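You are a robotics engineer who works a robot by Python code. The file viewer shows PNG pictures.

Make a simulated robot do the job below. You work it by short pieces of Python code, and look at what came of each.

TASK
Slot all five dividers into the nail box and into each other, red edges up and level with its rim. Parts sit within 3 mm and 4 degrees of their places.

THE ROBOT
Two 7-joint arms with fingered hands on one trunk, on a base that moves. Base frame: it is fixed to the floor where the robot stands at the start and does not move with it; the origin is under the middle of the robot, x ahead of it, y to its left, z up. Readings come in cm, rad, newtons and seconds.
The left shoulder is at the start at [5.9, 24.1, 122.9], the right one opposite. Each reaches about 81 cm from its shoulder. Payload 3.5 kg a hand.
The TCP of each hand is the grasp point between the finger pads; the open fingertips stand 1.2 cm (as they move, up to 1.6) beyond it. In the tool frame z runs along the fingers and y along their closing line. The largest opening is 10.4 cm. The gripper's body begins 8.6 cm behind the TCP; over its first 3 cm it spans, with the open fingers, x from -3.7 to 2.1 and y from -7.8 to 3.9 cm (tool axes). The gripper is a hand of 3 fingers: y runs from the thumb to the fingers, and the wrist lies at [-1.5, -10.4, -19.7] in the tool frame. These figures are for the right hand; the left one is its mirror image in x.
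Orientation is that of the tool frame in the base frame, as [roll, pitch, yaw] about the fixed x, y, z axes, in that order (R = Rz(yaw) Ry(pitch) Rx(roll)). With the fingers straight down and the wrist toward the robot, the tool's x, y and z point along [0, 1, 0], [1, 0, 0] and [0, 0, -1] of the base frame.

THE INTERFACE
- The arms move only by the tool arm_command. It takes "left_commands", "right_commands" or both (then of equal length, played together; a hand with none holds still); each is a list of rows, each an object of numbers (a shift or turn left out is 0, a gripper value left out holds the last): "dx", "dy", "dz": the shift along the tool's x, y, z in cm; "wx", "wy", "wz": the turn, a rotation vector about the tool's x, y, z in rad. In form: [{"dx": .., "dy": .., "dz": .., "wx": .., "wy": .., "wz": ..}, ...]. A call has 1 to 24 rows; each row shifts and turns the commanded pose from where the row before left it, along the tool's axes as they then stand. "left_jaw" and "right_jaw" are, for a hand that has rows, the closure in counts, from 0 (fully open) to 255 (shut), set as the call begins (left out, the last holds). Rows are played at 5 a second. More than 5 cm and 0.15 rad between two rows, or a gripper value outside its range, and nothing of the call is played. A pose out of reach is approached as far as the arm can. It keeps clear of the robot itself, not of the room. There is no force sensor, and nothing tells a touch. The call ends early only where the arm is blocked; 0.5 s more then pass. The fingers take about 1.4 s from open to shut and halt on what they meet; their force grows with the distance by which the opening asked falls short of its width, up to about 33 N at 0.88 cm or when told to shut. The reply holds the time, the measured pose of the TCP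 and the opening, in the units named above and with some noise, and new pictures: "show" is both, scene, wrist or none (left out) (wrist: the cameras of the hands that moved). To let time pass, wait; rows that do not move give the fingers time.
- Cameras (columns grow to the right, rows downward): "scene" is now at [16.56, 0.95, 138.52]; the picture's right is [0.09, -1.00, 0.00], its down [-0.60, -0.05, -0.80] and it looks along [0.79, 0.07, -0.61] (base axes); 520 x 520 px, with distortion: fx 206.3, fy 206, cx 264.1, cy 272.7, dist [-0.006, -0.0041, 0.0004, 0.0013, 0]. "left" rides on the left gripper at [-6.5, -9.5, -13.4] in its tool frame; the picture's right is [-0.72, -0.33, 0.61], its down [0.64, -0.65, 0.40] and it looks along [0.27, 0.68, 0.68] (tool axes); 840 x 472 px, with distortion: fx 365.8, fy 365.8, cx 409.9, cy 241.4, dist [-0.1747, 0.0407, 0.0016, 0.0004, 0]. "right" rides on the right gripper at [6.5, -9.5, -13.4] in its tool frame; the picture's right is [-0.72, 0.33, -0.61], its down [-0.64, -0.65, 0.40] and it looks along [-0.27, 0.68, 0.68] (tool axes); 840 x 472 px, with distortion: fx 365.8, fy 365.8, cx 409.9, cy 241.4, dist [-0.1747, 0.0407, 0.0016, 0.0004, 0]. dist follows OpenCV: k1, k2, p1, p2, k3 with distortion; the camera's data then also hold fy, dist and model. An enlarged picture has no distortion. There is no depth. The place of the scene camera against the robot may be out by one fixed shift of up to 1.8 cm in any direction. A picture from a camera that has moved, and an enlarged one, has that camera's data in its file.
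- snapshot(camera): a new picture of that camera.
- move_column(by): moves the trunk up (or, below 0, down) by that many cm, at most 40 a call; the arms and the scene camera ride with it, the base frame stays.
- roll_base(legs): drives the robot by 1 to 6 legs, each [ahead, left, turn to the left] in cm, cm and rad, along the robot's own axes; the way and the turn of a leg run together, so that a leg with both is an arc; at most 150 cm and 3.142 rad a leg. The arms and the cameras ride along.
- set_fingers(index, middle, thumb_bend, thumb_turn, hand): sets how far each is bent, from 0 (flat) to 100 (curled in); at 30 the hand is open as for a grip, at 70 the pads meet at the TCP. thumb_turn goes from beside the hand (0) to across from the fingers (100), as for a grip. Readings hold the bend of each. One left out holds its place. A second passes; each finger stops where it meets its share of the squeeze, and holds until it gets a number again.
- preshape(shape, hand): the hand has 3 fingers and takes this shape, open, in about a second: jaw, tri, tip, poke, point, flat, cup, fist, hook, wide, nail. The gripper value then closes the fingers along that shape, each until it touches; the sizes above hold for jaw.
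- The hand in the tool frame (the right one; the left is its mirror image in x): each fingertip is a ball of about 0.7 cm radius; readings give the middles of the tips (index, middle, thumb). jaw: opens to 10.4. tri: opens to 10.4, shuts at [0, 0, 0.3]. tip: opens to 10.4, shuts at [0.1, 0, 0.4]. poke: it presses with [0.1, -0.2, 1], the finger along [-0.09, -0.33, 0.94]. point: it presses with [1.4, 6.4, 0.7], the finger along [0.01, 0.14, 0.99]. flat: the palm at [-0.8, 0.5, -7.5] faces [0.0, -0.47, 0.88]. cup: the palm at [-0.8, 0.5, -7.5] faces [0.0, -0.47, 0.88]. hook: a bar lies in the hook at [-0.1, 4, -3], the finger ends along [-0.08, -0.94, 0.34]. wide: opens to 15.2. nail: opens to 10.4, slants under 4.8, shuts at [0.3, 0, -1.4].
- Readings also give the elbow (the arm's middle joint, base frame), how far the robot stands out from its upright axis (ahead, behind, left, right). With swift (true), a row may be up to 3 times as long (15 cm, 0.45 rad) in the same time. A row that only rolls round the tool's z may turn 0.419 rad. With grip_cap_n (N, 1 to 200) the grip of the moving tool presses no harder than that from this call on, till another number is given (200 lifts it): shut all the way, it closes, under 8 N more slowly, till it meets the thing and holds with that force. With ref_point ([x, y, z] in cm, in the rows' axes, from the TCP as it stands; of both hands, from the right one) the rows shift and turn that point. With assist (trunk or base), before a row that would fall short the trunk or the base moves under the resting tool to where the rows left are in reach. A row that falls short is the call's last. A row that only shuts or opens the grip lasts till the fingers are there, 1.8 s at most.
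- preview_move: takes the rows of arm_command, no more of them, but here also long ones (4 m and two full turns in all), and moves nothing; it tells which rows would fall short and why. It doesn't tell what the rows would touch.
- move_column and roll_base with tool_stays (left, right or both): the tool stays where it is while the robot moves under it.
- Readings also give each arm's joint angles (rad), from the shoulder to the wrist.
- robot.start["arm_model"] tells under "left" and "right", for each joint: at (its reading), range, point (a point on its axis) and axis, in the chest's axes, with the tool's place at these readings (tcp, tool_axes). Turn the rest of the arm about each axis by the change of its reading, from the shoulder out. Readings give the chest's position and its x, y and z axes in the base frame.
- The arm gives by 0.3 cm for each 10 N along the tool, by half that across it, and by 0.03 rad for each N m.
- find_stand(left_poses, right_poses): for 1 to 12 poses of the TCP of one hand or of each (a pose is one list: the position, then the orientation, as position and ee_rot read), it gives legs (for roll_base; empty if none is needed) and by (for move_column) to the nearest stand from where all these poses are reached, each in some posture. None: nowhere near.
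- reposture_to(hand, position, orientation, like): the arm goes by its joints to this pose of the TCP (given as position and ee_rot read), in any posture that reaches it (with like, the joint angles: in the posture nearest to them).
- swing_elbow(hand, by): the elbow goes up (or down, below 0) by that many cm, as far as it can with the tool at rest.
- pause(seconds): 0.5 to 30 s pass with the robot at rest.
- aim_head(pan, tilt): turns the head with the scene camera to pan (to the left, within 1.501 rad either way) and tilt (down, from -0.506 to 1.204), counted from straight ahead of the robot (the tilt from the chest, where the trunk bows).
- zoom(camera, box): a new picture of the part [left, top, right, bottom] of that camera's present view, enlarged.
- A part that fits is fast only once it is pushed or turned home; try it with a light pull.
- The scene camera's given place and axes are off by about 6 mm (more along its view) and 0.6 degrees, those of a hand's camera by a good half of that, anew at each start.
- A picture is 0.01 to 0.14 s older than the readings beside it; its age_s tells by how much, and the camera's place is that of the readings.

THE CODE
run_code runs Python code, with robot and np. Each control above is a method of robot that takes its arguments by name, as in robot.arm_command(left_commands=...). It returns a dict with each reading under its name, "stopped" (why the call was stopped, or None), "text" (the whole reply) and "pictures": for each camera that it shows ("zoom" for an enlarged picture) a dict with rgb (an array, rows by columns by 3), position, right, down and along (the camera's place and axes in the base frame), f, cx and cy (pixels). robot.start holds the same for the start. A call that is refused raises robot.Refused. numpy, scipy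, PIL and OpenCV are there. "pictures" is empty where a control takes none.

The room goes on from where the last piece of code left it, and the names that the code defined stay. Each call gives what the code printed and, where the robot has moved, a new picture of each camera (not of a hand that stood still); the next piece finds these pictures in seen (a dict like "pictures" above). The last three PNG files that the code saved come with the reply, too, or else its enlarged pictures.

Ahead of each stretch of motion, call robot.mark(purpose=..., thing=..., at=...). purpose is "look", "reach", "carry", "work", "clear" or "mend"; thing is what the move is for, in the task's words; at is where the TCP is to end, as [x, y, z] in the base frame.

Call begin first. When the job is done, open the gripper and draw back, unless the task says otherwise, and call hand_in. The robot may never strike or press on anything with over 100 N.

Request:
begin()

```text
The code runs in /workdir/runs/start0.
time: 0.0
left_position: [42.54, 17.9, 125.57]
left_ee_rot: [3.142, 0.001, 1.571]
left_grip_width: 10.35
left_shape: jaw
left_bend: [30.0, 30.0, 30.0, 97.0]
left_fingertips: [[-0.54, 5.82, 0.29], [1.1, 5.94, 0.4], [-0.04, -5.84, 0.18]]
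left_joint angles: [1.864, 0.714, -0.93, 2.063, 1.4, -2.011, 1.199]
left_elbow: [29.66, 41.96, 128.97]
right_position: [49.25, -24.44, 129.95]
right_ee_rot: [3.142, 0.0, 1.572]
right_grip_width: 10.37
right_shape: jaw
right_bend: [30.0, 30.0, 30.0, 97.0]
right_fingertips: [[0.56, 5.81, 0.3], [-1.13, 5.91, 0.41], [-0.02, -5.9, 0.22]]
right_joint angles: [1.871, 0.726, -0.862, 1.707, -1.876, 1.986, -2.347]
right_elbow: [28.99, -42.5, 129.08]
trunk travel left (down, up): [-32.5, 42.9]
robot x, y, heading: [0.21, -0.12, 0.001]
stands out: [56.9, 24.0, 49.4, 50.2]
chest position: [3.87, -0.09, 123.08]
chest axes: [[0.9941, 0.0, -0.1082], [0.0, 1.0, 0.0], [0.1082, 0.0, 0.9941]]
head pan, tilt: [0.089, 0.651]
at 0 s; pictures: scene, right, left
```

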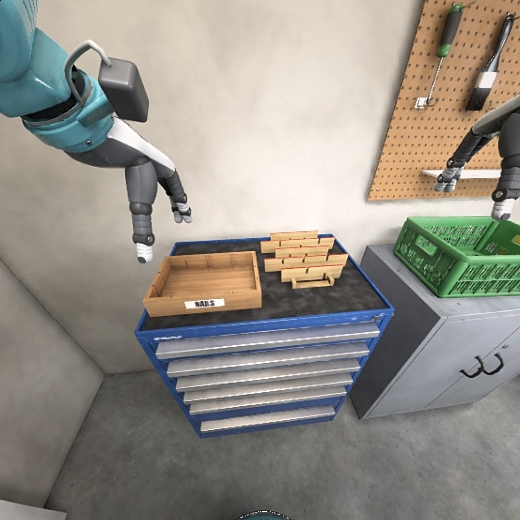

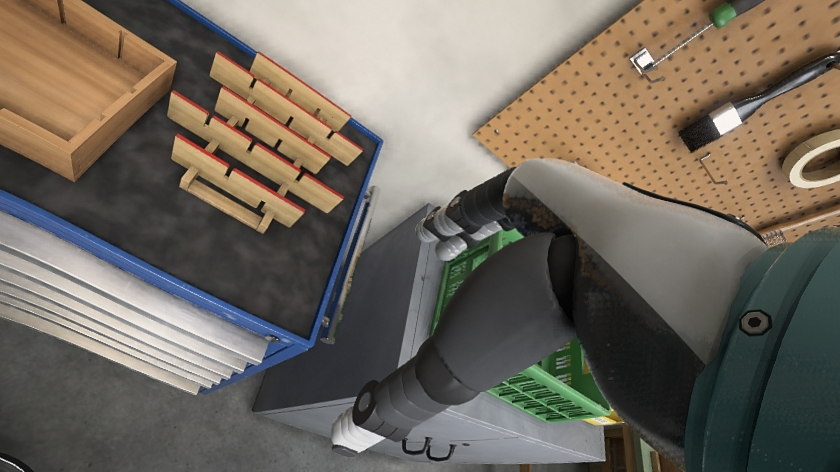

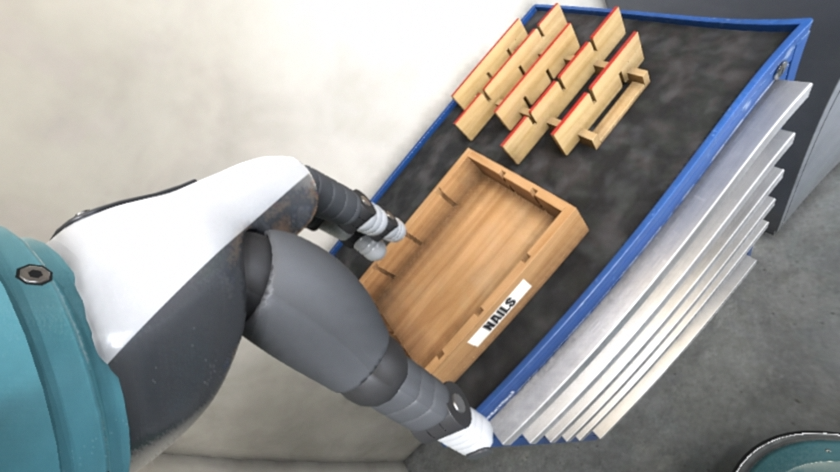

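```python
import pickle, cv2
from PIL import Image
print(robot.start.keys())
for k,v in robot.start['pictures'].items():
    print(k,{a:b for a,b in v.items() if a!='rgb'})
print(robot.start['arm_model'])
Z={}
Z['s1']=robot.zoom(camera='scene',box=[250,215,360,325])['pictures']['zoom']
Z['s2']=robot.zoom(camera='scene',box=[135,215,275,355])['pictures']['zoom']
Z['r1']=robot.zoom(camera='right',box=[150,35,390,245])['pictures']['zoom']
for k,v in Z.items():
    print(k,v['rgb'].shape,{a:b for a,b in v.items() if a!='rgb'})
```

```text
dict_keys(['stopped', 'text', 'time', 'left_position', 'left_ee_rot', 'left_grip_width', 'left_shape', 'left_bend', 'left_fingertips', 'left_joint angles', 'left_elbow', 'right_position', 'right_ee_rot', 'right_grip_width', 'right_shape', 'right_bend', 'right_fingertips', 'right_joint angles', 'right_elbow', 'trunk travel left (down, up)', 'robot x, y, heading', 'stands out', 'chest position', 'chest axes', 'head pan, tilt', 'pictures', 'arm_model'])
scene {'position': array([ 16.56,   0.95, 138.52]), 'right': array([ 0.0894, -0.996 ,  0.    ]), 'down': array([-0.603 , -0.0542, -0.7959]), 'along': array([ 0.7927,  0.0712, -0.6054]), 'f': 206.3, 'cx': 264.1, 'cy': 272.7, 'fy': 206.0, 'dist': array([-0.006 , -0.0041,  0.0004,  0.0013,  0.    ]), 'model': 'radial', 'age_s': 0.037}
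right {'position': array([ 39.74, -17.81, 143.47]), 'right': array([ 0.3259, -0.7192,  0.6136]), 'down': array([-0.6521, -0.641 , -0.4048]), 'along': array([ 0.6845, -0.2682, -0.6779]), 'f': 365.8, 'cx': 409.9, 'cy': 241.4, 'fy': 365.8, 'dist': array([-0.1747,  0.0407,  0.0016,  0.0004,  0.    ]), 'model': 'radial', 'age_s': 0.031}
left {'position': array([ 32.79,  11.39, 139.01]), 'right': array([-0.3265, -0.7194, -0.613 ]), 'down': array([-0.6545,  0.64  , -0.4026]), 'along': array([ 0.682 ,  0.2697, -0.6798]), 'f': 365.8, 'cx': 409.9, 'cy': 241.4, 'fy': 365.8, 'dist': array([-0.1747,  0.0407,  0.0016,  0.0004,  0.    ]), 'model': 'radial', 'age_s': 0.024}
{'left': {'at': [1.86401, 0.71332, -0.92991, 2.06263, 1.4001, -2.0101, 1.19922], 'range': [[-1.15192, 2.96706], [-0.40143, 2.56563], [-2.56563, 2.56563], [0.03491, 2.51327], [-2.86234, 2.86234], [-2.00713, 2.00713], [-3.00197, 3.00197]], 'point': [[2.0, 17.35, 0.0], [2.0, 24.05, 0.0], [8.55, 29.97, 1.98], [24.78, 42.05, 8.67], [26.6, 35.37, 14.97], [25.62, 19.4, 25.1], [29.39, 19.4, 21.09]], 'axis': [[0.0, -1.0, 0.0], [-0.2891, 0.0, 0.9573], [-0.7239, -0.6544, -0.2186], [0.6063, -0.4521, -0.6543], [0.0516, 0.8433, -0.5349], [-0.6791, -0.3631, -0.638], [-0.6847, -0.0001, 0.7289]], 'slides': [False, False, False, False, False, False, False], 'tcp': [38.14, 17.89, 6.62], 'tool_axes': [[0.0, 1.0, 0.0], [0.9941, 0.0, 0.1082], [0.1082, 0.0, -0.9941]]}, 'right': {'at': [1.87082, 0.72536, -0.86307, 1.70623, -1.87693, 1.98671, -2.34677], 'range': [[-1.15192, 2.96706], [-0.40143, 2.56563], [-2.56563, 2.56563], [0.03491, 2.51327], [-2.86234, 2.86234], [-2.00713, 2.00713], [-3.00197, 3.00197]], 'point': [[2.0, -17.35, 0.0], [2.0, -24.05, 0.0], [8.47, -30.06, 2.0], [24.39, -42.43, 8.88], [28.23, -38.28, 16.34], [31.84, -25.92, 30.22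], [35.6, -25.92, 26.21]], 'axis': [[0.0, -1.0, 0.0], [0.2955, 0.0, -0.9553], [0.7148, -0.6634, 0.2211], [-0.6366, -0.4864, 0.5984], [0.1903, 0.6529, 0.7332], [-0.5207, 0.7003, -0.4884], [0.6844, 0.0004, -0.7291]], 'slides': [False, False, False, False, False, False, False], 'tcp': [44.35, -24.4, 11.74], 'tool_axes': [[-0.0004, 1.0, 0.0001], [0.9942, 0.0004, 0.1078], [0.1078, 0.0001, -0.9942]]}}
s1 (520, 520, 3) {'position': array([ 16.56,   0.95, 138.52]), 'right': array([ 0.0894, -0.996 ,  0.    ]), 'down': array([-0.603 , -0.0542, -0.7959]), 'along': array([ 0.7927,  0.0712, -0.6054]), 'f': 972.8, 'cx': 67.0, 'cy': 272.8, 'age_s': 0.037}
s2 (520, 520, 3) {'position': array([ 16.56,   0.95, 138.52]), 'right': array([ 0.0894, -0.996 ,  0.    ]), 'down': array([-0.603 , -0.0542, -0.7959]), 'along': array([ 0.7927,  0.0712, -0.6054]), 'f': 760.8, 'cx': 479.6, 'cy': 214.4, 'age_s': 0.037}
r1 (475, 840, 3) {'position': array([ 39.74, -17.81, 143.47]), 'right': array([ 0.3259, -0.7192,  0.6136]), 'down': array([-0.6521, -0.641 , -0.4048]), 'along': array([ 0.6845, -0.2682, -0.6779]), 'f': 702.9, 'cx': 732.7, 'cy': 467.5, 'age_s': 0.031}
at 0 s; pictures: 002_zoom.png, 003_zoom.png, 004_zoom.png
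```

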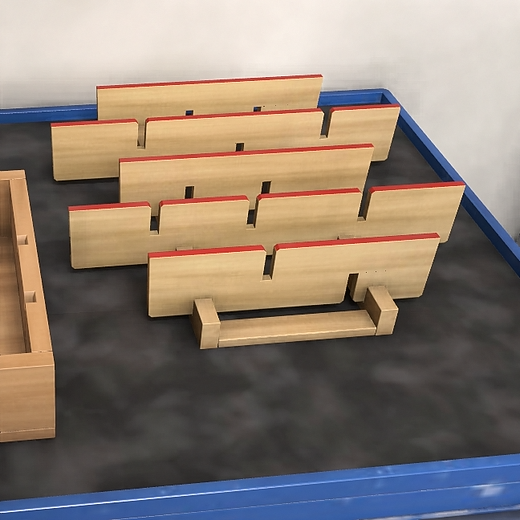

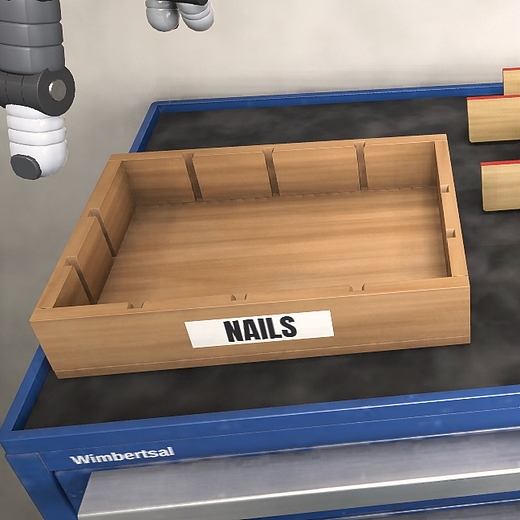

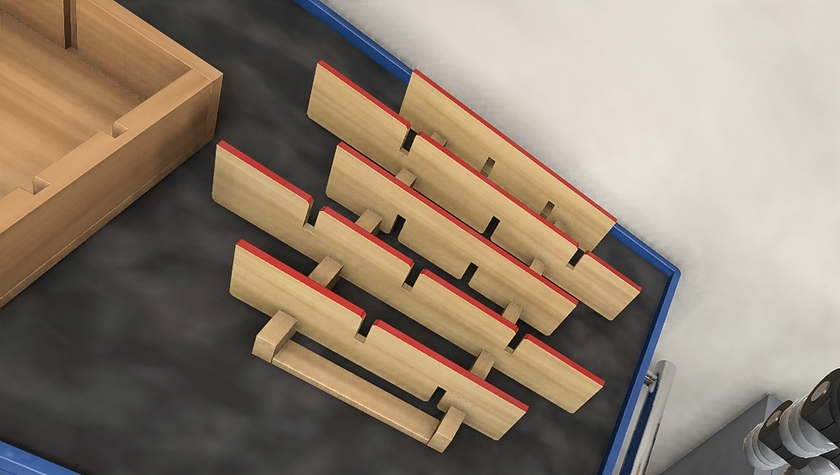

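```python
Z['l1']=robot.zoom(camera='left',box=[440,0,680,170])['pictures']['zoom']
Z['l2']=robot.zoom(camera='left',box=[340,135,620,400])['pictures']['zoom']
Z['r2']=robot.zoom(camera='right',box=[0,0,200,190])['pictures']['zoom']
for k in ['l1','l2','r2']:
    v=Z[k];print(k,v['rgb'].shape,{a:b for a,b in v.items() if a!='rgb'})
```

```text
l1 (475, 840, 3) {'position': array([ 32.79,  11.39, 139.01]), 'right': array([-0.3265, -0.7194, -0.613 ]), 'down': array([-0.6545,  0.64  , -0.4026]), 'along': array([ 0.682 ,  0.2697, -0.6798]), 'f': 792.5, 'cx': 35.7, 'cy': 630.5, 'age_s': 0.024}
l2 (475, 840, 3) {'position': array([ 32.79,  11.39, 139.01]), 'right': array([-0.3265, -0.7194, -0.613 ]), 'down': array([-0.6545,  0.64  , -0.4026]), 'along': array([ 0.682 ,  0.2697, -0.6798]), 'f': 599.4, 'cx': 290.1, 'cy': 189.0, 'age_s': 0.024}
r2 (475, 840, 3) {'position': array([ 39.74, -17.81, 143.47]), 'right': array([ 0.3259, -0.7192,  0.6136]), 'down': array([-0.6521, -0.641 , -0.4048]), 'along': array([ 0.6845, -0.2682, -0.6779]), 'f': 715.2, 'cx': 1044.1, 'cy': 582.2, 'age_s': 0.031}
at 0 s; pictures: 005_zoom.png, 006_zoom.png, 007_zoom.png
```

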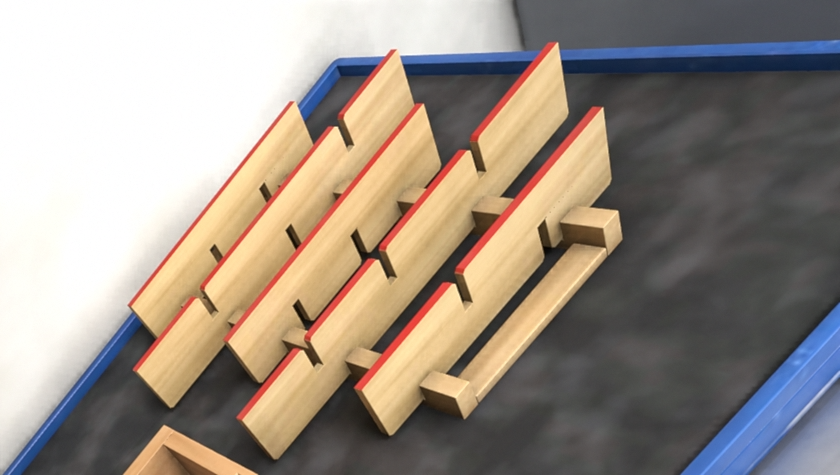

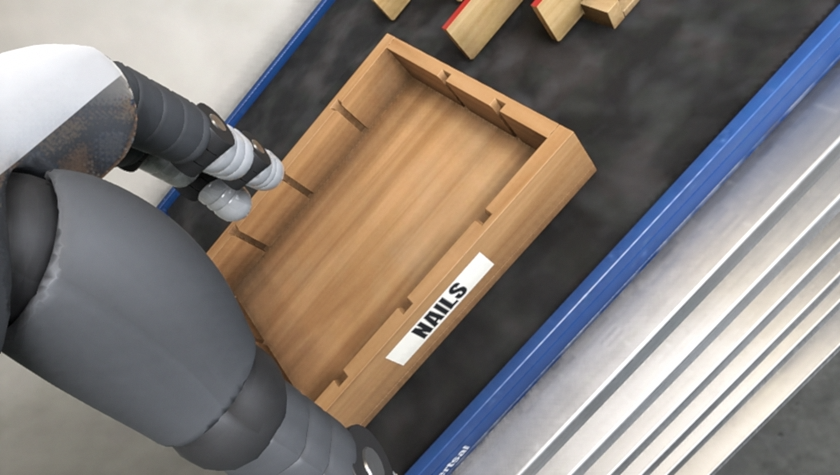

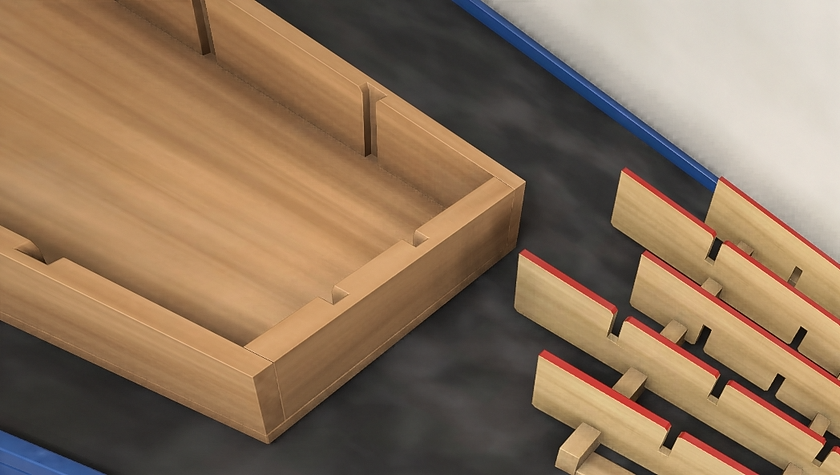

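```python
np.set_printoptions(precision=2,suppress=True,linewidth=160)
from scipy.spatial.transform import Rotation as Rot
from scipy.optimize import least_squares
def camR(c): return np.array([c['right'],c['down'],c['along']],float)
def ray(c,uv):
    fy=c.get('fy',c['f'])
    if 'dist' in c and c['dist'] is not None:
        K=np.array([[c['f'],0,c['cx']],[0,fy,c['cy']],[0,0,1]])
        xy=cv2.undistortPointsIter(np.array([[uv]],float),K,np.array(c['dist']),None,None,(3,100,1e-9))[0,0]
    else: xy=[(uv[0]-c['cx'])/c['f'],(uv[1]-c['cy'])/fy]
    d=camR(c).T@np.array([xy[0],xy[1],1]); return np.array(c['position'],float),d/np.linalg.norm(d)
def proj(c,P):
    P=np.atleast_2d(P); q=(P-c['position'])@camR(c).T
    x=q[:,0]/q[:,2];y=q[:,1]/q[:,2]
    if 'dist' in c and c['dist'] is not None:
        k1,k2,p1,p2,k3=c['dist'];r2=x*x+y*y;g=1+k1*r2+k2*r2*r2+k3*r2**3
        x,y=x*g+2*p1*x*y+p2*(r2+2*x*x),y*g+p1*(r2+2*y*y)+2*p2*x*y
    return np.c_[c['f']*x+c['cx'],c.get('fy',c['f'])*y+c['cy']]
def tri(obs):
    A=np.zeros((3,3));b=np.zeros(3);rs=[ray(c,uv) for c,uv in obs]
    for o,d in rs:
        M=np.eye(3)-np.outer(d,d);A+=M;b+=M@o
    P=np.linalg.solve(A,b)
    return P,[round(float(np.linalg.norm(np.cross(P-o,d))),2) for o,d in rs]
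def onz(c,uv,z):
    o,d=ray(c,uv);return o+d*(z-o[2])/d[2]
pts={'S1':[((148,254),(239,241),(357,389)),((439,236),(528,408),(599,107))],
'L1':[((69,208),(219,143),(239,418)),((465,183),(604,383),(554,43))],
'S2':[((120,160),(340,144),(226,341)),((374,146),(578,302),(421,104))],
'L2':[((51,124),(320,62),(135,371)),((400,106),(641,290),(394,50))],
'S3':[((97,88),(415,70),(130,306)),((323,76),(616,221),(292,102))]}
for k,v in pts.items():
    PP=[]
    for a in v:
        P,e=tri([(Z['s1'],a[0]),(Z['r1'],a[1]),(Z['l1'],a[2])]);P2,e2=tri([(Z['r1'],a[1]),(Z['l1'],a[2])]);PP.append(P2)
        print(k,P,e,P2,e2)
    d=PP[0]-PP[1];print('  len',np.linalg.norm(d),'ang',np.degrees(np.arctan2(d[1],d[0])))
print('box')
for a in [((446,134),(526,181),(388,34)),((469,286),(253,379),(573,132)),((470,343),(268,443),(596,170))]:
    print(tri([(Z['s2'],a[0]),(Z['r2'],a[1]),(Z['l2'],a[2])]),tri([(Z['r2'],a[1]),(Z['l2'],a[2])]))
```

```text
S1 [ 68.13   0.89 101.22] [0.63, 0.46, 0.33] [ 68.24   1.23 101.2 ] [0.22, 0.22]
S1 [ 72.41 -18.54 101.05] [0.71, 0.68, 0.2] [ 72.34 -18.12 101.37] [0.33, 0.33]
  len 19.78155992214936 ang 101.98606546069409
L1 [ 72.95   6.54 101.33] [0.7, 0.42, 0.38] [ 73.11   6.94 101.25] [0.18, 0.18]
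L1 [ 79.3  -21.71 101.09] [0.78, 0.69, 0.28] [ 79.26 -21.26 101.32] [0.34, 0.34]
  len 28.85998209485632 ang 102.29249540677766
S2 [ 79.91   3.37 101.23] [0.75, 0.5, 0.43] [ 80.14   3.79 101.12] [0.25, 0.25]
S2 [ 84.21 -15.95 101.13] [0.85, 0.74, 0.32] [ 84.21 -15.51 101.33] [0.37, 0.37]
  len 19.720326724245574 ang 101.90385566449548
L2 [ 84.84   9.12 101.28] [0.78, 0.48, 0.5] [ 85.21   9.62 101.04] [0.26, 0.26]
L2 [ 91.27 -19.15 101.01] [0.88, 0.69, 0.35] [ 91.28 -18.69 101.18] [0.32, 0.32]
  len 28.951265702016567 ang 102.10847083733225
S3 [ 91.72   5.94 101.25] [0.83, 0.59, 0.47] [ 92.05   6.41 101.14] [0.32, 0.32]
S3 [ 96.01 -13.33 101.16] [0.95, 0.67, 0.44] [ 96.19 -12.87 101.19] [0.3, 0.3]
  len 19.72024775603728 ang 102.13996623836829
box
(array([ 77.36,  10.27, 101.56]), [0.73, 0.52, 0.44]) (array([ 77.58,  10.72, 101.44]), [0.29, 0.29])
(array([ 56.77,   5.84, 101.43]), [0.53, 0.35, 0.29]) (array([ 56.83,   6.14, 101.4 ]), [0.17, 0.17])
(array([56.77,  5.88, 95.56]), [0.6, 0.45, 0.33]) (array([56.84,  6.22, 95.53]), [0.24, 0.24])
at 0 s; pictures: none, as the robot has not moved
```

```python
Z['r3']=robot.zoom(camera='right',box=[160,115,320,240])['pictures']['zoom']
Z['r4']=robot.zoom(camera='right',box=[50,15,190,150])['pictures']['zoom']
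Z['s3']=robot.zoom(camera='scene',box=[183,240,270,327])['pictures']['zoom']
for k in ['r3','r4','s3']:
    v=Z[k];print(k,v['rgb'].shape,v['f'],v['cx'],v['cy'])
```

```text
r3 (475, 840, 3) 1232.3 1045.5 479.2
r4 (475, 840, 3) 955.1 1312.6 734.2
s3 (520, 520, 3) 1229.1 484.5 195.3
at 0 s; pictures: 008_zoom.png, 009_zoom.png, 010_zoom.png
```

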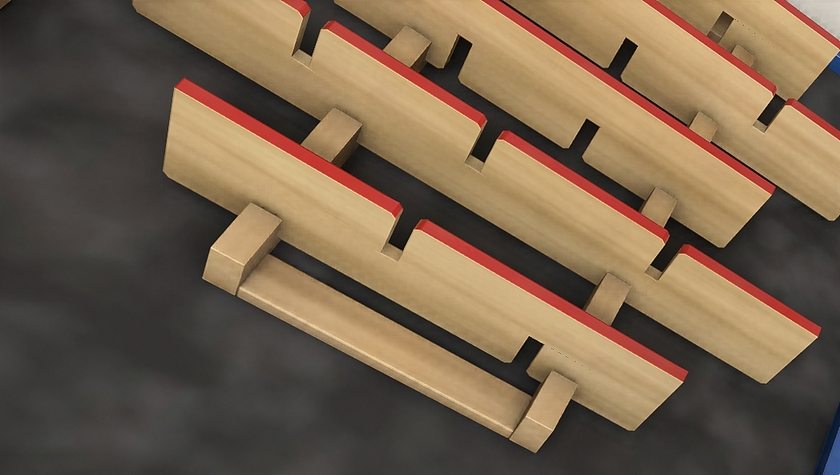

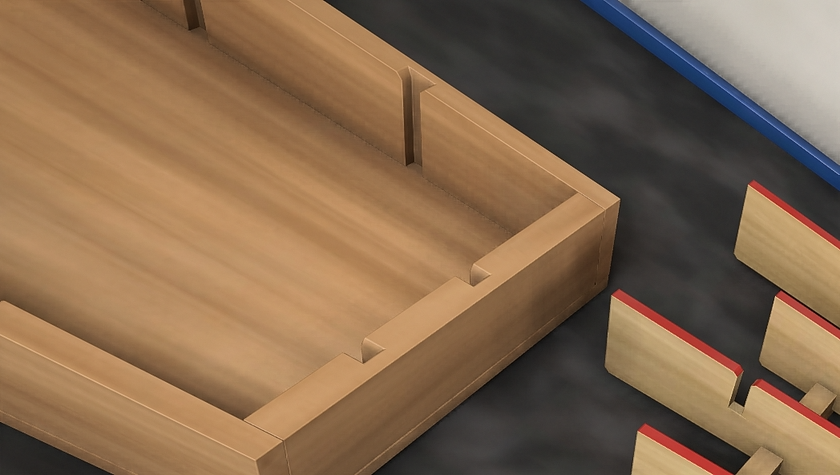

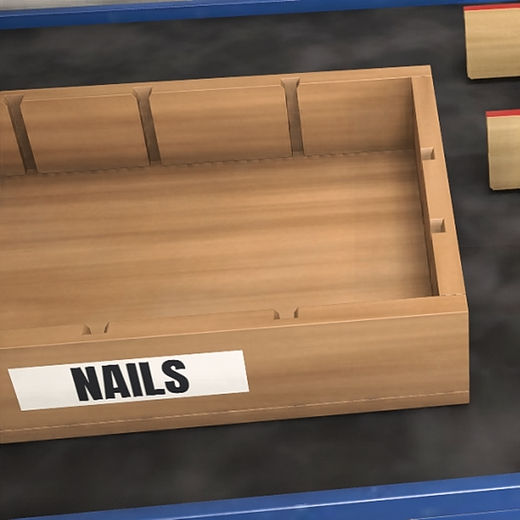

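```python
def rectify(c,O,U,V,ur,vr,s=30):
    us=np.arange(ur[0],ur[1],1/s);vs=np.arange(vr[1],vr[0],-1/s)
    uu,vv=np.meshgrid(us,vs)
    P=O+uu.reshape(-1,1)*U+vv.reshape(-1,1)*V
    q=proj(c,P).astype(np.float32)
    im=cv2.remap(np.ascontiguousarray(c['rgb']),q[:,0].reshape(uu.shape),q[:,1].reshape(uu.shape),cv2.INTER_CUBIC)
    return im
def grid(im,ur,vr,s,step=1):
    im=im.copy()
    for u in np.arange(np.ceil(ur[0]),ur[1],step):
        x=int(round((u-ur[0])*s));cv2.line(im,(x,0),(x,8),(0,255,255),1);cv2.putText(im,'%g'%u,(x-5,20),0,0.35,(0,255,255))
    for v in np.arange(np.ceil(vr[0]),vr[1],step):
        y=int(round((vr[1]-v)*s));cv2.line(im,(0,y),(8,y),(0,255,255),1);cv2.putText(im,'%g'%v,(10,y+4),0,0.35,(0,255,255))
    return im
def save(n,im): Image.fromarray(im).save(n)
# box rim in scene camera
cs=[onz(Z['s2'],p,101.45) for p in [(110,154),(446,134),(469,286),(30,319)]]
for p in cs: print(p)
for i in range(4):
    d=cs[(i+1)%4]-cs[i];print(np.linalg.norm(d),np.degrees(np.arctan2(d[1],d[0])))
th=np.radians(12.2);A=np.array([np.cos(th),np.sin(th),0]);B=np.array([-np.sin(th),np.cos(th),0]);K=np.array([0,0,1.])
O=np.mean(cs,0);print(O)
save('a.png',grid(rectify(Z['s2'],O,-B,A,(-17,17),(-12,12)),(-17,17),(-12,12),30))
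cab=[onz(robot.start['pictures']['scene'],p,96.5) for p in [(135,334),(393,311),(333,235),(176,243)]]
print(cab)
ims=[]
for k,(p,q) in {'S1':([68.24,1.23],[72.34,-18.12]),'L1':([73.11,6.94],[79.26,-21.26]),'S2':([80.14,3.79],[84.21,-15.51]),'L2':([85.21,9.62],[91.28,-18.69]),'S3':([92.05,6.41],[96.19,-12.87])}.items():
    Oc=np.r_[(np.array(p)+q)/2,101.2]-0.25*A
    ims.append(grid(rectify(Z['r1'],Oc,-B,K,(-16,16),(-6,1)),(-16,16),(-6,1),30))
save('b.png',np.vstack(ims))
```

```text
[ 71.06  39.19 101.45]
[ 77.18   9.55 101.45]
[ 56.59   5.31 101.45]
[ 50.63  34.78 101.45]
30.269661843282524 -78.33088643910598
21.01904393643284 -168.36071890915312
30.069295222301125 101.44201370271193
20.900718055226164 12.189038004496403
[ 63.87  22.21 101.45]
[array([44.27, 34.94, 96.5 ]), array([ 57.63, -30.37,  96.5 ]), array([101.85, -22.03,  96.5 ]), array([88.69, 44.3 , 96.5 ])]
at 0 s; pictures: a.png, b.png
```

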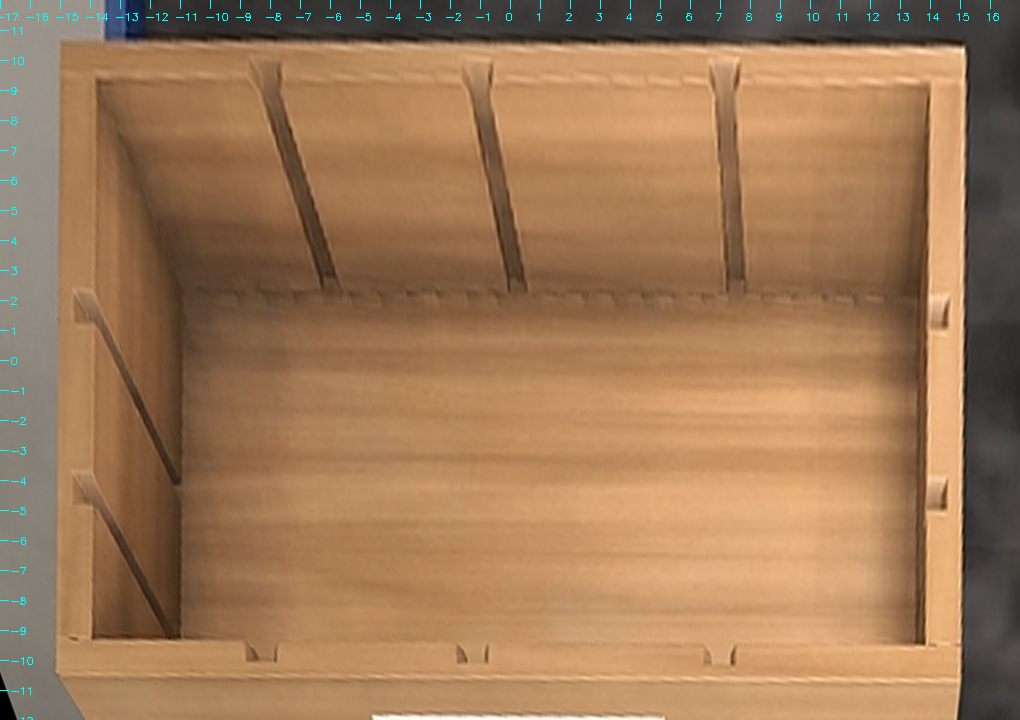

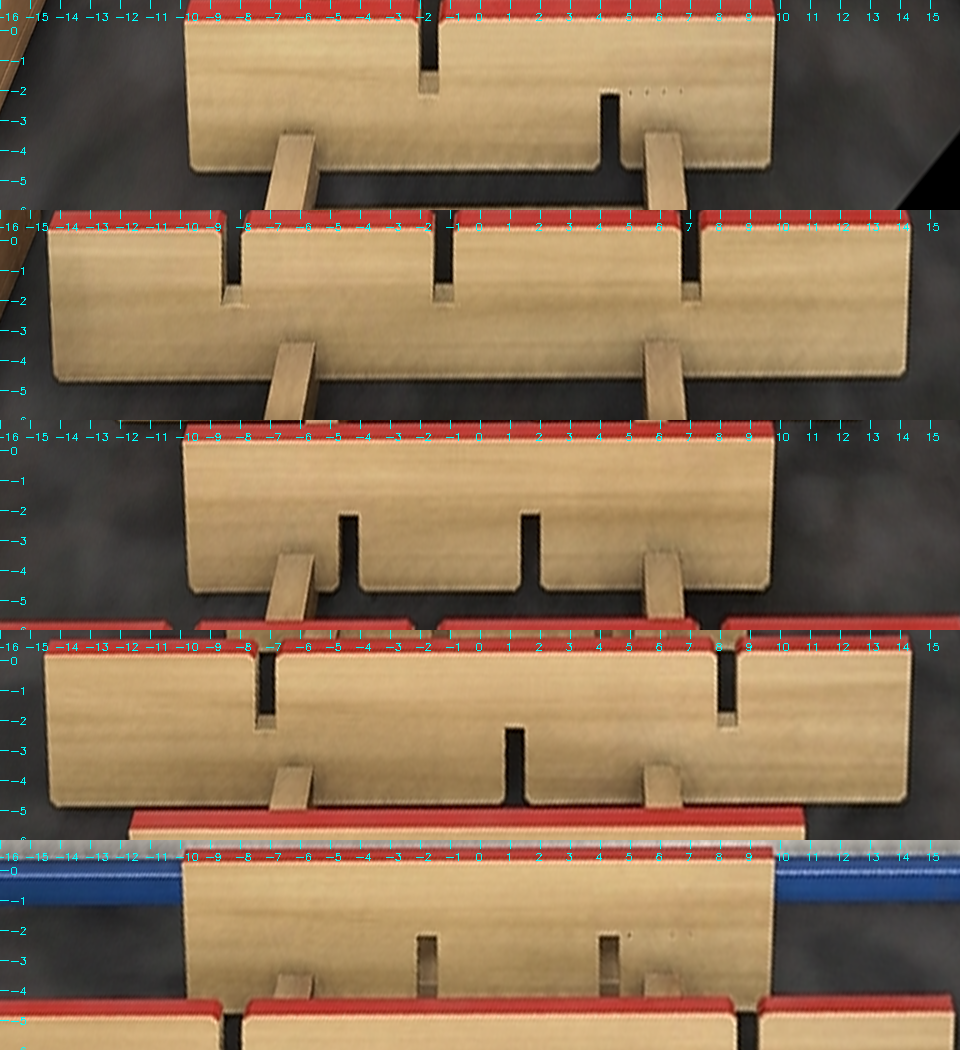

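```python
def toolR(yaw):  # yaw: direction of tool y in the base frame; fingers down
    y=np.array([np.cos(yaw),np.sin(yaw),0]);z=np.array([0,0,-1.]);return np.c_[np.cross(y,z),y,z]
def pose(P,yaw): return [float(x) for x in P]+[float(x) for x in Rot.from_matrix(toolR(yaw)).as_euler('xyz')]
def W(a,b,z): return a*A+b*B+z*K
h=np.pi/2
picks={'S1':W(66.9,-23,100),'L1':W(73,-23,100),'S2':W(79,-23,100),'L2':W(85,-23,100),'S3':W(91.2,-23,100)}
places={'L1':(W(62.8,6,100),0),'S1':(W(66,9.4,100),-h),'L2':(W(68.8,6,100),2*h),'S2':(W(66,16.4,100),h),'S3':(W(66,1.2,100),-h),'S2b':(W(66,1.2,100),h),'S3b':(W(66,16.4,100),-h)}
for hand in ['right','left']:
  for k in places:
    ps=[pose(picks[k[:2]],th),pose(picks[k[:2]]+8*K,th),pose(places[k][0],th+places[k][1]),pose(places[k][0]+8*K,th+places[k][1])]
    try:
        r=robot.find_stand(**{hand+'_poses':ps});print(hand,k,r['text'])
    except robot.Refused as e: print(hand,k,'refused',e)
```

```text
right L1 legs: [[15.0, 7.5, 0.0]]
by: 0.0
right S1 legs: [[15.0, 30.0, 0.0]]
by: 0.0
right L2 legs: [[15.0, 7.5, 0.0], [0.0, 0.0, 1.047]]
by: 0.0
right S2 legs: [[15.0, 15.0, 0.0], [0.0, 0.0, 0.262]]
by: 0.0
right S3 legs: [[22.5, 7.5, 0.0], [0.0, 0.0, 0.524]]
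by: 0.0
right S2b legs: [[22.5, 7.5, 0.0]]
by: 0.0
right S3b legs: [[15.0, 7.5, 0.0], [0.0, 0.0, 1.047]]
by: 0.0
left L1 legs: [[22.5, -15.0, 0.0]]
by: 0.0
left S1 legs: [[15.0, -7.5, 0.0]]
by: 0.0
left L2 legs: [[30.0, -22.5, 0.0]]
by: 0.0
left S2 legs: [[22.5, -15.0, 0.0]]
by: 0.0
left S3 legs: [[22.5, -7.5, 0.0], [0.0, 0.0, -0.524]]
by: 0.0
left S2b legs: [[22.5, -15.0, 0.0]]
by: 0.0
left S3b legs: [[22.5, -7.5, 0.0], [0.0, 0.0, -0.524]]
by: 0.0
at 0 s; pictures: scene
```

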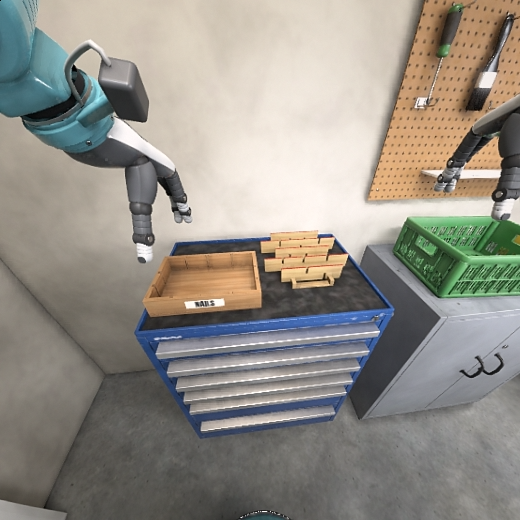

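```python
S0=robot.start['pictures']
a=robot.zoom(camera='scene',box=[140,300,400,520])['pictures']['zoom']
b=robot.zoom(camera='left',box=[560,300,840,472])['pictures']['zoom']
c=robot.zoom(camera='right',box=[0,300,280,472])['pictures']['zoom']
Z['base_s'],Z['base_l'],Z['base_r']=a,b,c
for p in [(200,438),(334,419)]:
    P=onz(S0['scene'],p,0);print(P,P@A,P@B)
for z in [0,10,20,30,40]: print(z,onz(S0['scene'],(264,511),z),onz(S0['left'],(800,433),z))
```

```text
[47.36 38.68  0.  ] 54.46425472061091 27.801882231733785
[ 63.02 -35.13   0.  ] 54.16960687897794 -47.649738464491236
0 [24.17  1.84  0.  ] [19.82 -9.56  0.  ]
10 [23.62  1.77 10.  ] [20.75 -8.05 10.  ]
20 [23.07  1.71 20.  ] [21.69 -6.54 20.  ]
30 [22.52  1.65 30.  ] [22.62 -5.04 30.  ]
40 [21.97  1.58 40.  ] [23.55 -3.53 40.  ]
at 0 s; pictures: 026_zoom.png, 027_zoom.png, 028_zoom.png
```

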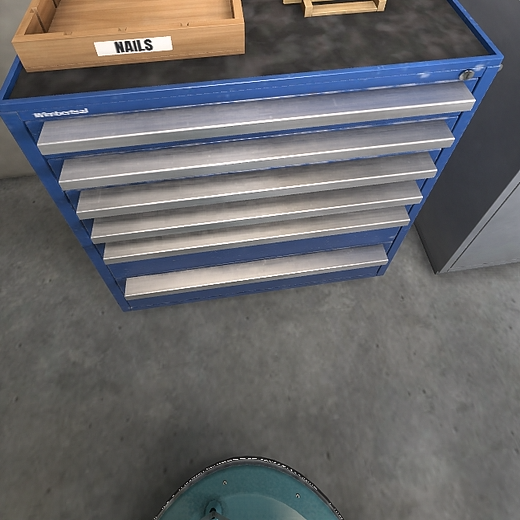

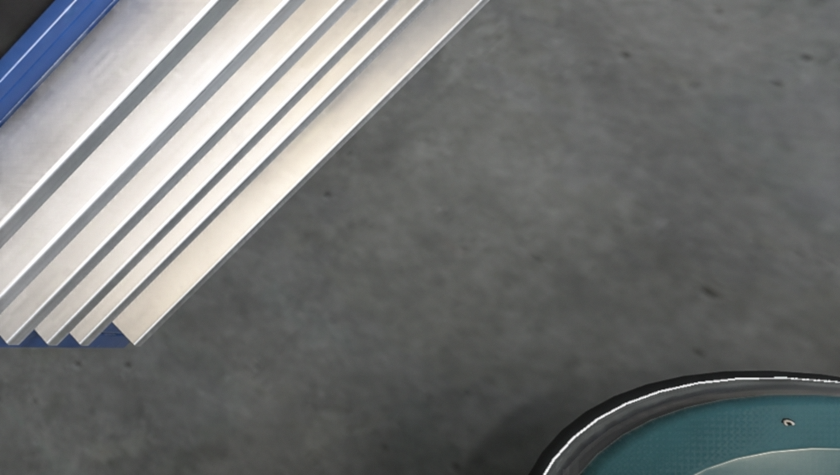

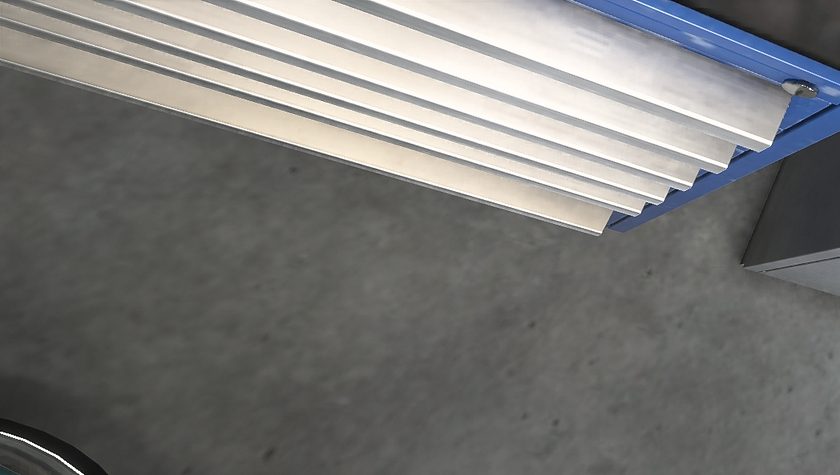

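```python
P,e=tri([(Z['base_s'],(476,97)),(Z['base_r'],(768,141))]);print('handle',P,P@A,P@B,e)
P,e=tri([(Z['base_s'],(388,256)),(Z['base_r'],(599,233))]);print('handle low',P,P@A,P@B,e)
AM=robot.start['arm_model']
def fk(hand,q,jac=False):
    m=AM[hand];R=np.eye(3);t=np.zeros(3);pts=[];axs=[]
    for i in range(7):
        a=np.array(m['axis'][i]);a=a/np.linalg.norm(a);p=np.array(m['point'][i])
        pts.append(R@p+t);axs.append(R@a)
        Ri=Rot.from_rotvec(a*(q[i]-m['at'][i])).as_matrix()
        t=t+R@(p-Ri@p);R=R@Ri
    P=R@np.array(m['tcp'])+t;T=R@np.array(m['tool_axes']).T
    if jac:
        J=np.array([np.r_[np.cross(axs[i],P-pts[i]),axs[i]*20] for i in range(7)]).T
        return P,T,J,pts
    return P,T
def ik(hand,P,T,q0,it=60,center=0.03):
    rg=np.array(AM[hand]['range']);q=np.array(q0,float);mid=rg.mean(1);hw=(rg[:,1]-rg[:,0])/2
    for k in range(it):
        p,t,J,pts=fk(hand,q,True)
        e=np.r_[P-p,20*Rot.from_matrix(T@t.T).as_rotvec()]
        s=(q-mid)/hw;w=1/(1+5*s**8);Jw=J*w
        Ji=(w[:,None])*(Jw.T@np.linalg.inv(Jw@Jw.T+1.0*np.eye(6)))
        g=-center*s**3*hw*3
        dq=Ji@e+((np.eye(7)-Ji@J)@g if k<it-6 else 0)
        dq*=min(1,0.3/np.abs(dq).max());q=np.clip(q+dq,rg[:,0],rg[:,1])
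    p,t,J,pts=fk(hand,q,True);e=np.r_[P-p,20*Rot.from_matrix(T@t.T).as_rotvec()]
    return q,np.linalg.norm(e),np.min(np.minimum(q-rg[:,0],rg[:,1]-q)),pts
CH=np.array(robot.start['chest axes']).T;CP=np.array(robot.start['chest position'])-[0.21,-0.12,0]
def tochest(P,T,st):
    a,b,hd,dz=st;Rb=Rot.from_euler('z',hd).as_matrix();C=W(a,b,0)+Rb@CP+dz*K;Rc=Rb@CH
    return Rc.T@(P-C),Rc.T@T
def test(hand,k,st,sgn=None,verbose=False):
    q=AM[hand]['at'];out=[]
    rot=places[k][1] if sgn is None else sgn
    for s in np.linspace(0,1,6):
        P=picks[k[:2]]*(1-s)+places[k][0]*s+(8*K if 0<s<1 else 0)
        q,e,m,pts=ik(hand,*tochest(P,toolR(th+rot*s),st),q,it=40)
        out.append((round(e,1),round(m,2)))
        if verbose: print('   ',q,round(e,2),pts[3])
    return out
import time;t0=time.time()
for st in [(17,-5,th,0),(17,-5,th,12)]:
  print(st)
  for hand in ['right','left']:
    for k in places:
        o=test(hand,k,st,sgn=(-np.pi if (k=='L2' and hand=='left') else None));print(hand,k,[tuple(map(float,x)) for x in o])
print(time.time()-t0)
```

```text
handle [ 54.35 -26.58  92.82] 47.5026626598092 -37.46588395129159 [0.58, 0.58]
handle low [ 54.38 -26.53  35.84] 47.54951453750786 -37.42475959471492 [0.37, 0.37]
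(17, -5, np.float64(0.2129301687433082), 0)
right L1 [(0.0, 0.69), (0.0, 0.66), (0.0, 0.66), (0.0, 0.65), (0.0, 0.48), (0.0, 0.27)]
right S1 [(0.0, 0.43), (0.0, 0.51), (0.0, 0.44), (0.0, 0.23), (4.3, 0.0), (12.8, 0.0)]
right L2 [(0.0, 0.72), (1.2, 0.0), (15.1, 0.0), (27.7, 0.0), (38.1, 0.0), (48.6, 0.0)]
right S2 [(0.0, 0.78), (0.0, 0.69), (0.0, 0.45), (0.0, 0.12), (4.3, 0.0), (12.6, 0.0)]
right S3 [(0.1, 0.16), (0.0, 0.59), (0.0, 0.47), (0.0, 0.28), (0.0, 0.05), (6.0, 0.0)]
right S2b [(0.0, 0.78), (0.0, 0.63), (0.0, 0.35), (0.0, 0.01), (5.4, 0.0), (12.5, 0.0)]
right S3b [(0.1, 0.16), (0.0, 0.5), (0.0, 0.25), (5.4, 0.0), (20.0, 0.0), (28.0, 0.0)]
left L1 [(4.2, 0.0), (0.0, 0.22), (0.0, 0.44), (0.0, 0.52), (0.0, 0.52), (0.0, 0.34)]
left S1 [(0.0, 0.04), (0.0, 0.38), (0.0, 0.66), (0.0, 0.75), (0.0, 0.71), (0.0, 0.64)]
left L2 [(7.2, 0.0), (0.9, 0.0), (0.0, 0.23), (0.8, 0.16), (1.6, 0.07), (0.6, 0.0)]
left S2 [(8.5, 0.0), (0.0, 0.04), (0.0, 0.28), (0.0, 0.34), (0.0, 0.3), (0.0, 0.28)]
left S3 [(10.0, 0.02), (7.2, 0.0), (0.0, 0.23), (0.0, 0.53), (0.0, 0.7), (0.0, 0.69)]
left S2b [(8.5, 0.0), (5.6, 0.0), (0.0, 0.02), (0.0, 0.12), (0.0, 0.19), (0.0, 0.26)]
left S3b [(10.0, 0.02), (2.8, 0.0), (0.0, 0.45), (0.0, 0.73), (0.0, 0.64), (0.0, 0.59)]
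(17, -5, np.float64(0.2129301687433082), 12)
right L1 [(0.0, 0.44), (0.0, 0.58), (0.0, 0.6), (0.0, 0.63), (0.0, 0.44), (0.0, 0.23)]
right S1 [(0.0, 0.31), (0.0, 0.56), (0.0, 0.46), (0.0, 0.23), (4.9, 0.0), (22.6, 0.0)]
right L2 [(0.0, 0.71), (0.9, 0.0), (15.5, 0.0), (30.0, 0.0), (41.1, 0.0), (52.2, 0.0)]
right S2 [(0.0, 0.59), (0.0, 0.73), (0.0, 0.59), (0.0, 0.2), (4.1, 0.0), (11.9, 0.0)]
right S3 [(1.5, 0.16), (4.9, 0.0), (0.0, 0.46), (0.0, 0.27), (0.0, 0.05), (7.7, 0.0)]
right S2b [(0.0, 0.59), (0.0, 0.73), (0.0, 0.49), (0.0, 0.07), (5.0, 0.0), (1.7, 0.0)]
right S3b [(1.5, 0.16), (0.0, 0.48), (0.0, 0.24), (5.9, 0.0), (22.4, 0.0), (31.9, 0.0)]
left L1 [(8.4, 0.0), (0.0, 0.21), (0.0, 0.44), (0.0, 0.5), (0.0, 0.49), (0.0, 0.47)]
left S1 [(0.4, 0.0), (0.0, 0.38), (0.0, 0.65), (0.0, 0.76), (0.0, 0.82), (0.0, 0.74)]
left L2 [(14.9, 0.0), (1.0, 0.0), (0.0, 0.2), (0.9, 0.16), (1.7, 0.15), (1.4, 0.14)]
left S2 [(12.3, 0.0), (0.0, 0.03), (0.0, 0.28), (0.0, 0.35), (0.0, 0.3), (0.0, 0.21)]
left S3 [(16.0, 0.0), (4.8, 0.0), (0.0, 0.22), (0.0, 0.52), (0.0, 0.72), (0.0, 0.78)]
left S2b [(12.3, 0.0), (6.5, 0.0), (0.0, 0.01), (0.0, 0.13), (0.0, 0.2), (0.0, 0.22)]
left S3b [(16.0, 0.0), (2.8, 0.02), (0.0, 0.44), (0.0, 0.75), (0.0, 0.76), (0.0, 0.68)]
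12.999387264251709
at 0 s; pictures: none, as the robot has not moved
```

```python
def rodr(a,t):
    Kx=np.array([[0,-a[2],a[1]],[a[2],0,-a[0]],[-a[1],a[0],0]]);return np.eye(3)+np.sin(t)*Kx+(1-np.cos(t))*Kx@Kx
AMn={h_:(np.array(m['axis'])/np.linalg.norm(m['axis'],axis=1)[:,None],np.array(m['point']),np.array(m['at']),np.array(m['tcp']),np.array(m['tool_axes']).T) for h_,m in AM.items()}
def fk(hand,q,jac=False):
    ax,pt,at,tcp,TA=AMn[hand];R=np.eye(3);t=np.zeros(3);pts=np.zeros((7,3));axs=np.zeros((7,3))
    for i in range(7):
        pts[i]=R@pt[i]+t;axs[i]=R@ax[i];Ri=rodr(ax[i],q[i]-at[i]);t=t+R@(pt[i]-Ri@pt[i]);R=R@Ri
    P=R@tcp+t;T=R@TA
    if jac: return P,T,np.vstack([np.cross(axs,P-pts).T,axs.T*20]),pts
    return P,T
def test2(hand,k,st,rot,n=4,verbose=False):
    q=AM[hand]['at'];worst=9;em=0;rmax=0
    for s in np.linspace(0,1,n):
        P=picks[k[:2]]*(1-s)+places[k][0]*s+(8*K if 0<s<1 else 0)
        q,e,m,pts=ik(hand,*tochest(P,toolR(th+rot*s),st),q,it=22)
        r=np.linalg.norm(pts[5]-pts[1]);worst=min(worst,m);em=max(em,e);rmax=max(rmax,r)
        if verbose: print('   ',q,round(e,2),'elbow',pts[3],'r',round(r,1))
    return round(float(em),1),round(float(worst),2),round(float(rmax),1)
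t0=time.time();res=[]
for b in [-32,-25,-18]:
  for hd in [-0.6,-0.3,0]:
    for dz in [0,10]:
        st=(19.5,b,th+hd,dz)
        o=[test2('left',k,st,r) for k,r in [('L1',0),('L2',-np.pi),('S3b',-h),('S2b',h)]]
        print(b,hd,dz,o)
print(time.time()-t0)
```

```text
-32 -0.6 0 [(1.9, 0.0, 27.3), (0.0, 0.15, 47.6), (0.0, 0.31, 51.7), (0.0, 0.1, 31.6)]
-32 -0.6 10 [(2.1, 0.0, 30.1), (0.0, 0.15, 47.8), (0.0, 0.37, 53.2), (0.0, 0.12, 34.0)]
-32 -0.3 0 [(0.0, 0.08, 32.6), (0.0, 0.06, 51.3), (0.0, 0.43, 51.7), (0.0, 0.07, 38.2)]
-32 -0.3 10 [(0.0, 0.09, 35.0), (0.0, 0.18, 51.3), (0.0, 0.51, 53.3), (0.0, 0.17, 40.3)]
-32 0 0 [(0.0, 0.31, 39.9), (0.0, 0.02, 57.2), (0.0, 0.3, 57.3), (0.0, 0.23, 45.6)]
-32 0 10 [(0.0, 0.32, 41.9), (0.5, 0.0, 57.2), (0.3, 0.16, 58.3), (0.0, 0.23, 47.3)]
-25 -0.6 0 [(5.6, 0.0, 28.3), (0.0, 0.23, 45.1), (0.0, 0.37, 46.2), (1.3, 0.0, 33.6)]
-25 -0.6 10 [(6.8, 0.0, 31.0), (0.0, 0.34, 45.4), (0.0, 0.38, 47.9), (0.0, 0.05, 36.0)]
-25 -0.3 0 [(0.1, 0.0, 35.5), (0.0, 0.12, 49.7), (0.0, 0.58, 52.0), (0.0, 0.12, 40.8)]
-25 -0.3 10 [(0.0, 0.03, 37.7), (0.0, 0.23, 49.7), (0.0, 0.43, 53.5), (0.0, 0.11, 42.7)]
-25 0 0 [(0.0, 0.2, 42.8), (0.0, 0.07, 56.1), (0.8, 0.13, 58.3), (0.0, 0.25, 48.1)]
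-25 0 10 [(0.0, 0.3, 44.7), (0.0, 0.14, 56.1), (1.9, 0.15, 58.3), (0.0, 0.2, 49.8)]
-18 -0.6 0 [(11.1, 0.0, 32.1), (0.0, 0.07, 43.6), (0.0, 0.36, 47.6), (2.1, 0.0, 36.9)]
-18 -0.6 10 [(7.8, 0.0, 34.6), (0.0, 0.3, 44.0), (0.0, 0.42, 49.3), (1.6, 0.0, 39.1)]
-18 -0.3 0 [(3.9, 0.0, 39.5), (0.0, 0.18, 49.4), (0.0, 0.57, 54.8), (0.4, 0.0, 44.3)]
-18 -0.3 10 [(0.0, 0.04, 41.5), (0.0, 0.27, 51.0), (0.0, 0.49, 56.3), (0.2, 0.0, 46.1)]
-18 0 0 [(0.0, 0.15, 46.6), (0.0, 0.11, 56.7), (14.7, 0.0, 58.3), (0.0, 0.18, 51.5)]
-18 0 10 [(0.0, 0.26, 48.3), (0.0, 0.08, 58.1), (15.7, 0.0, 58.1), (0.0, 0.15, 53.1)]
9.423958539962769
at 0 s; pictures: none, as the robot has not moved
```

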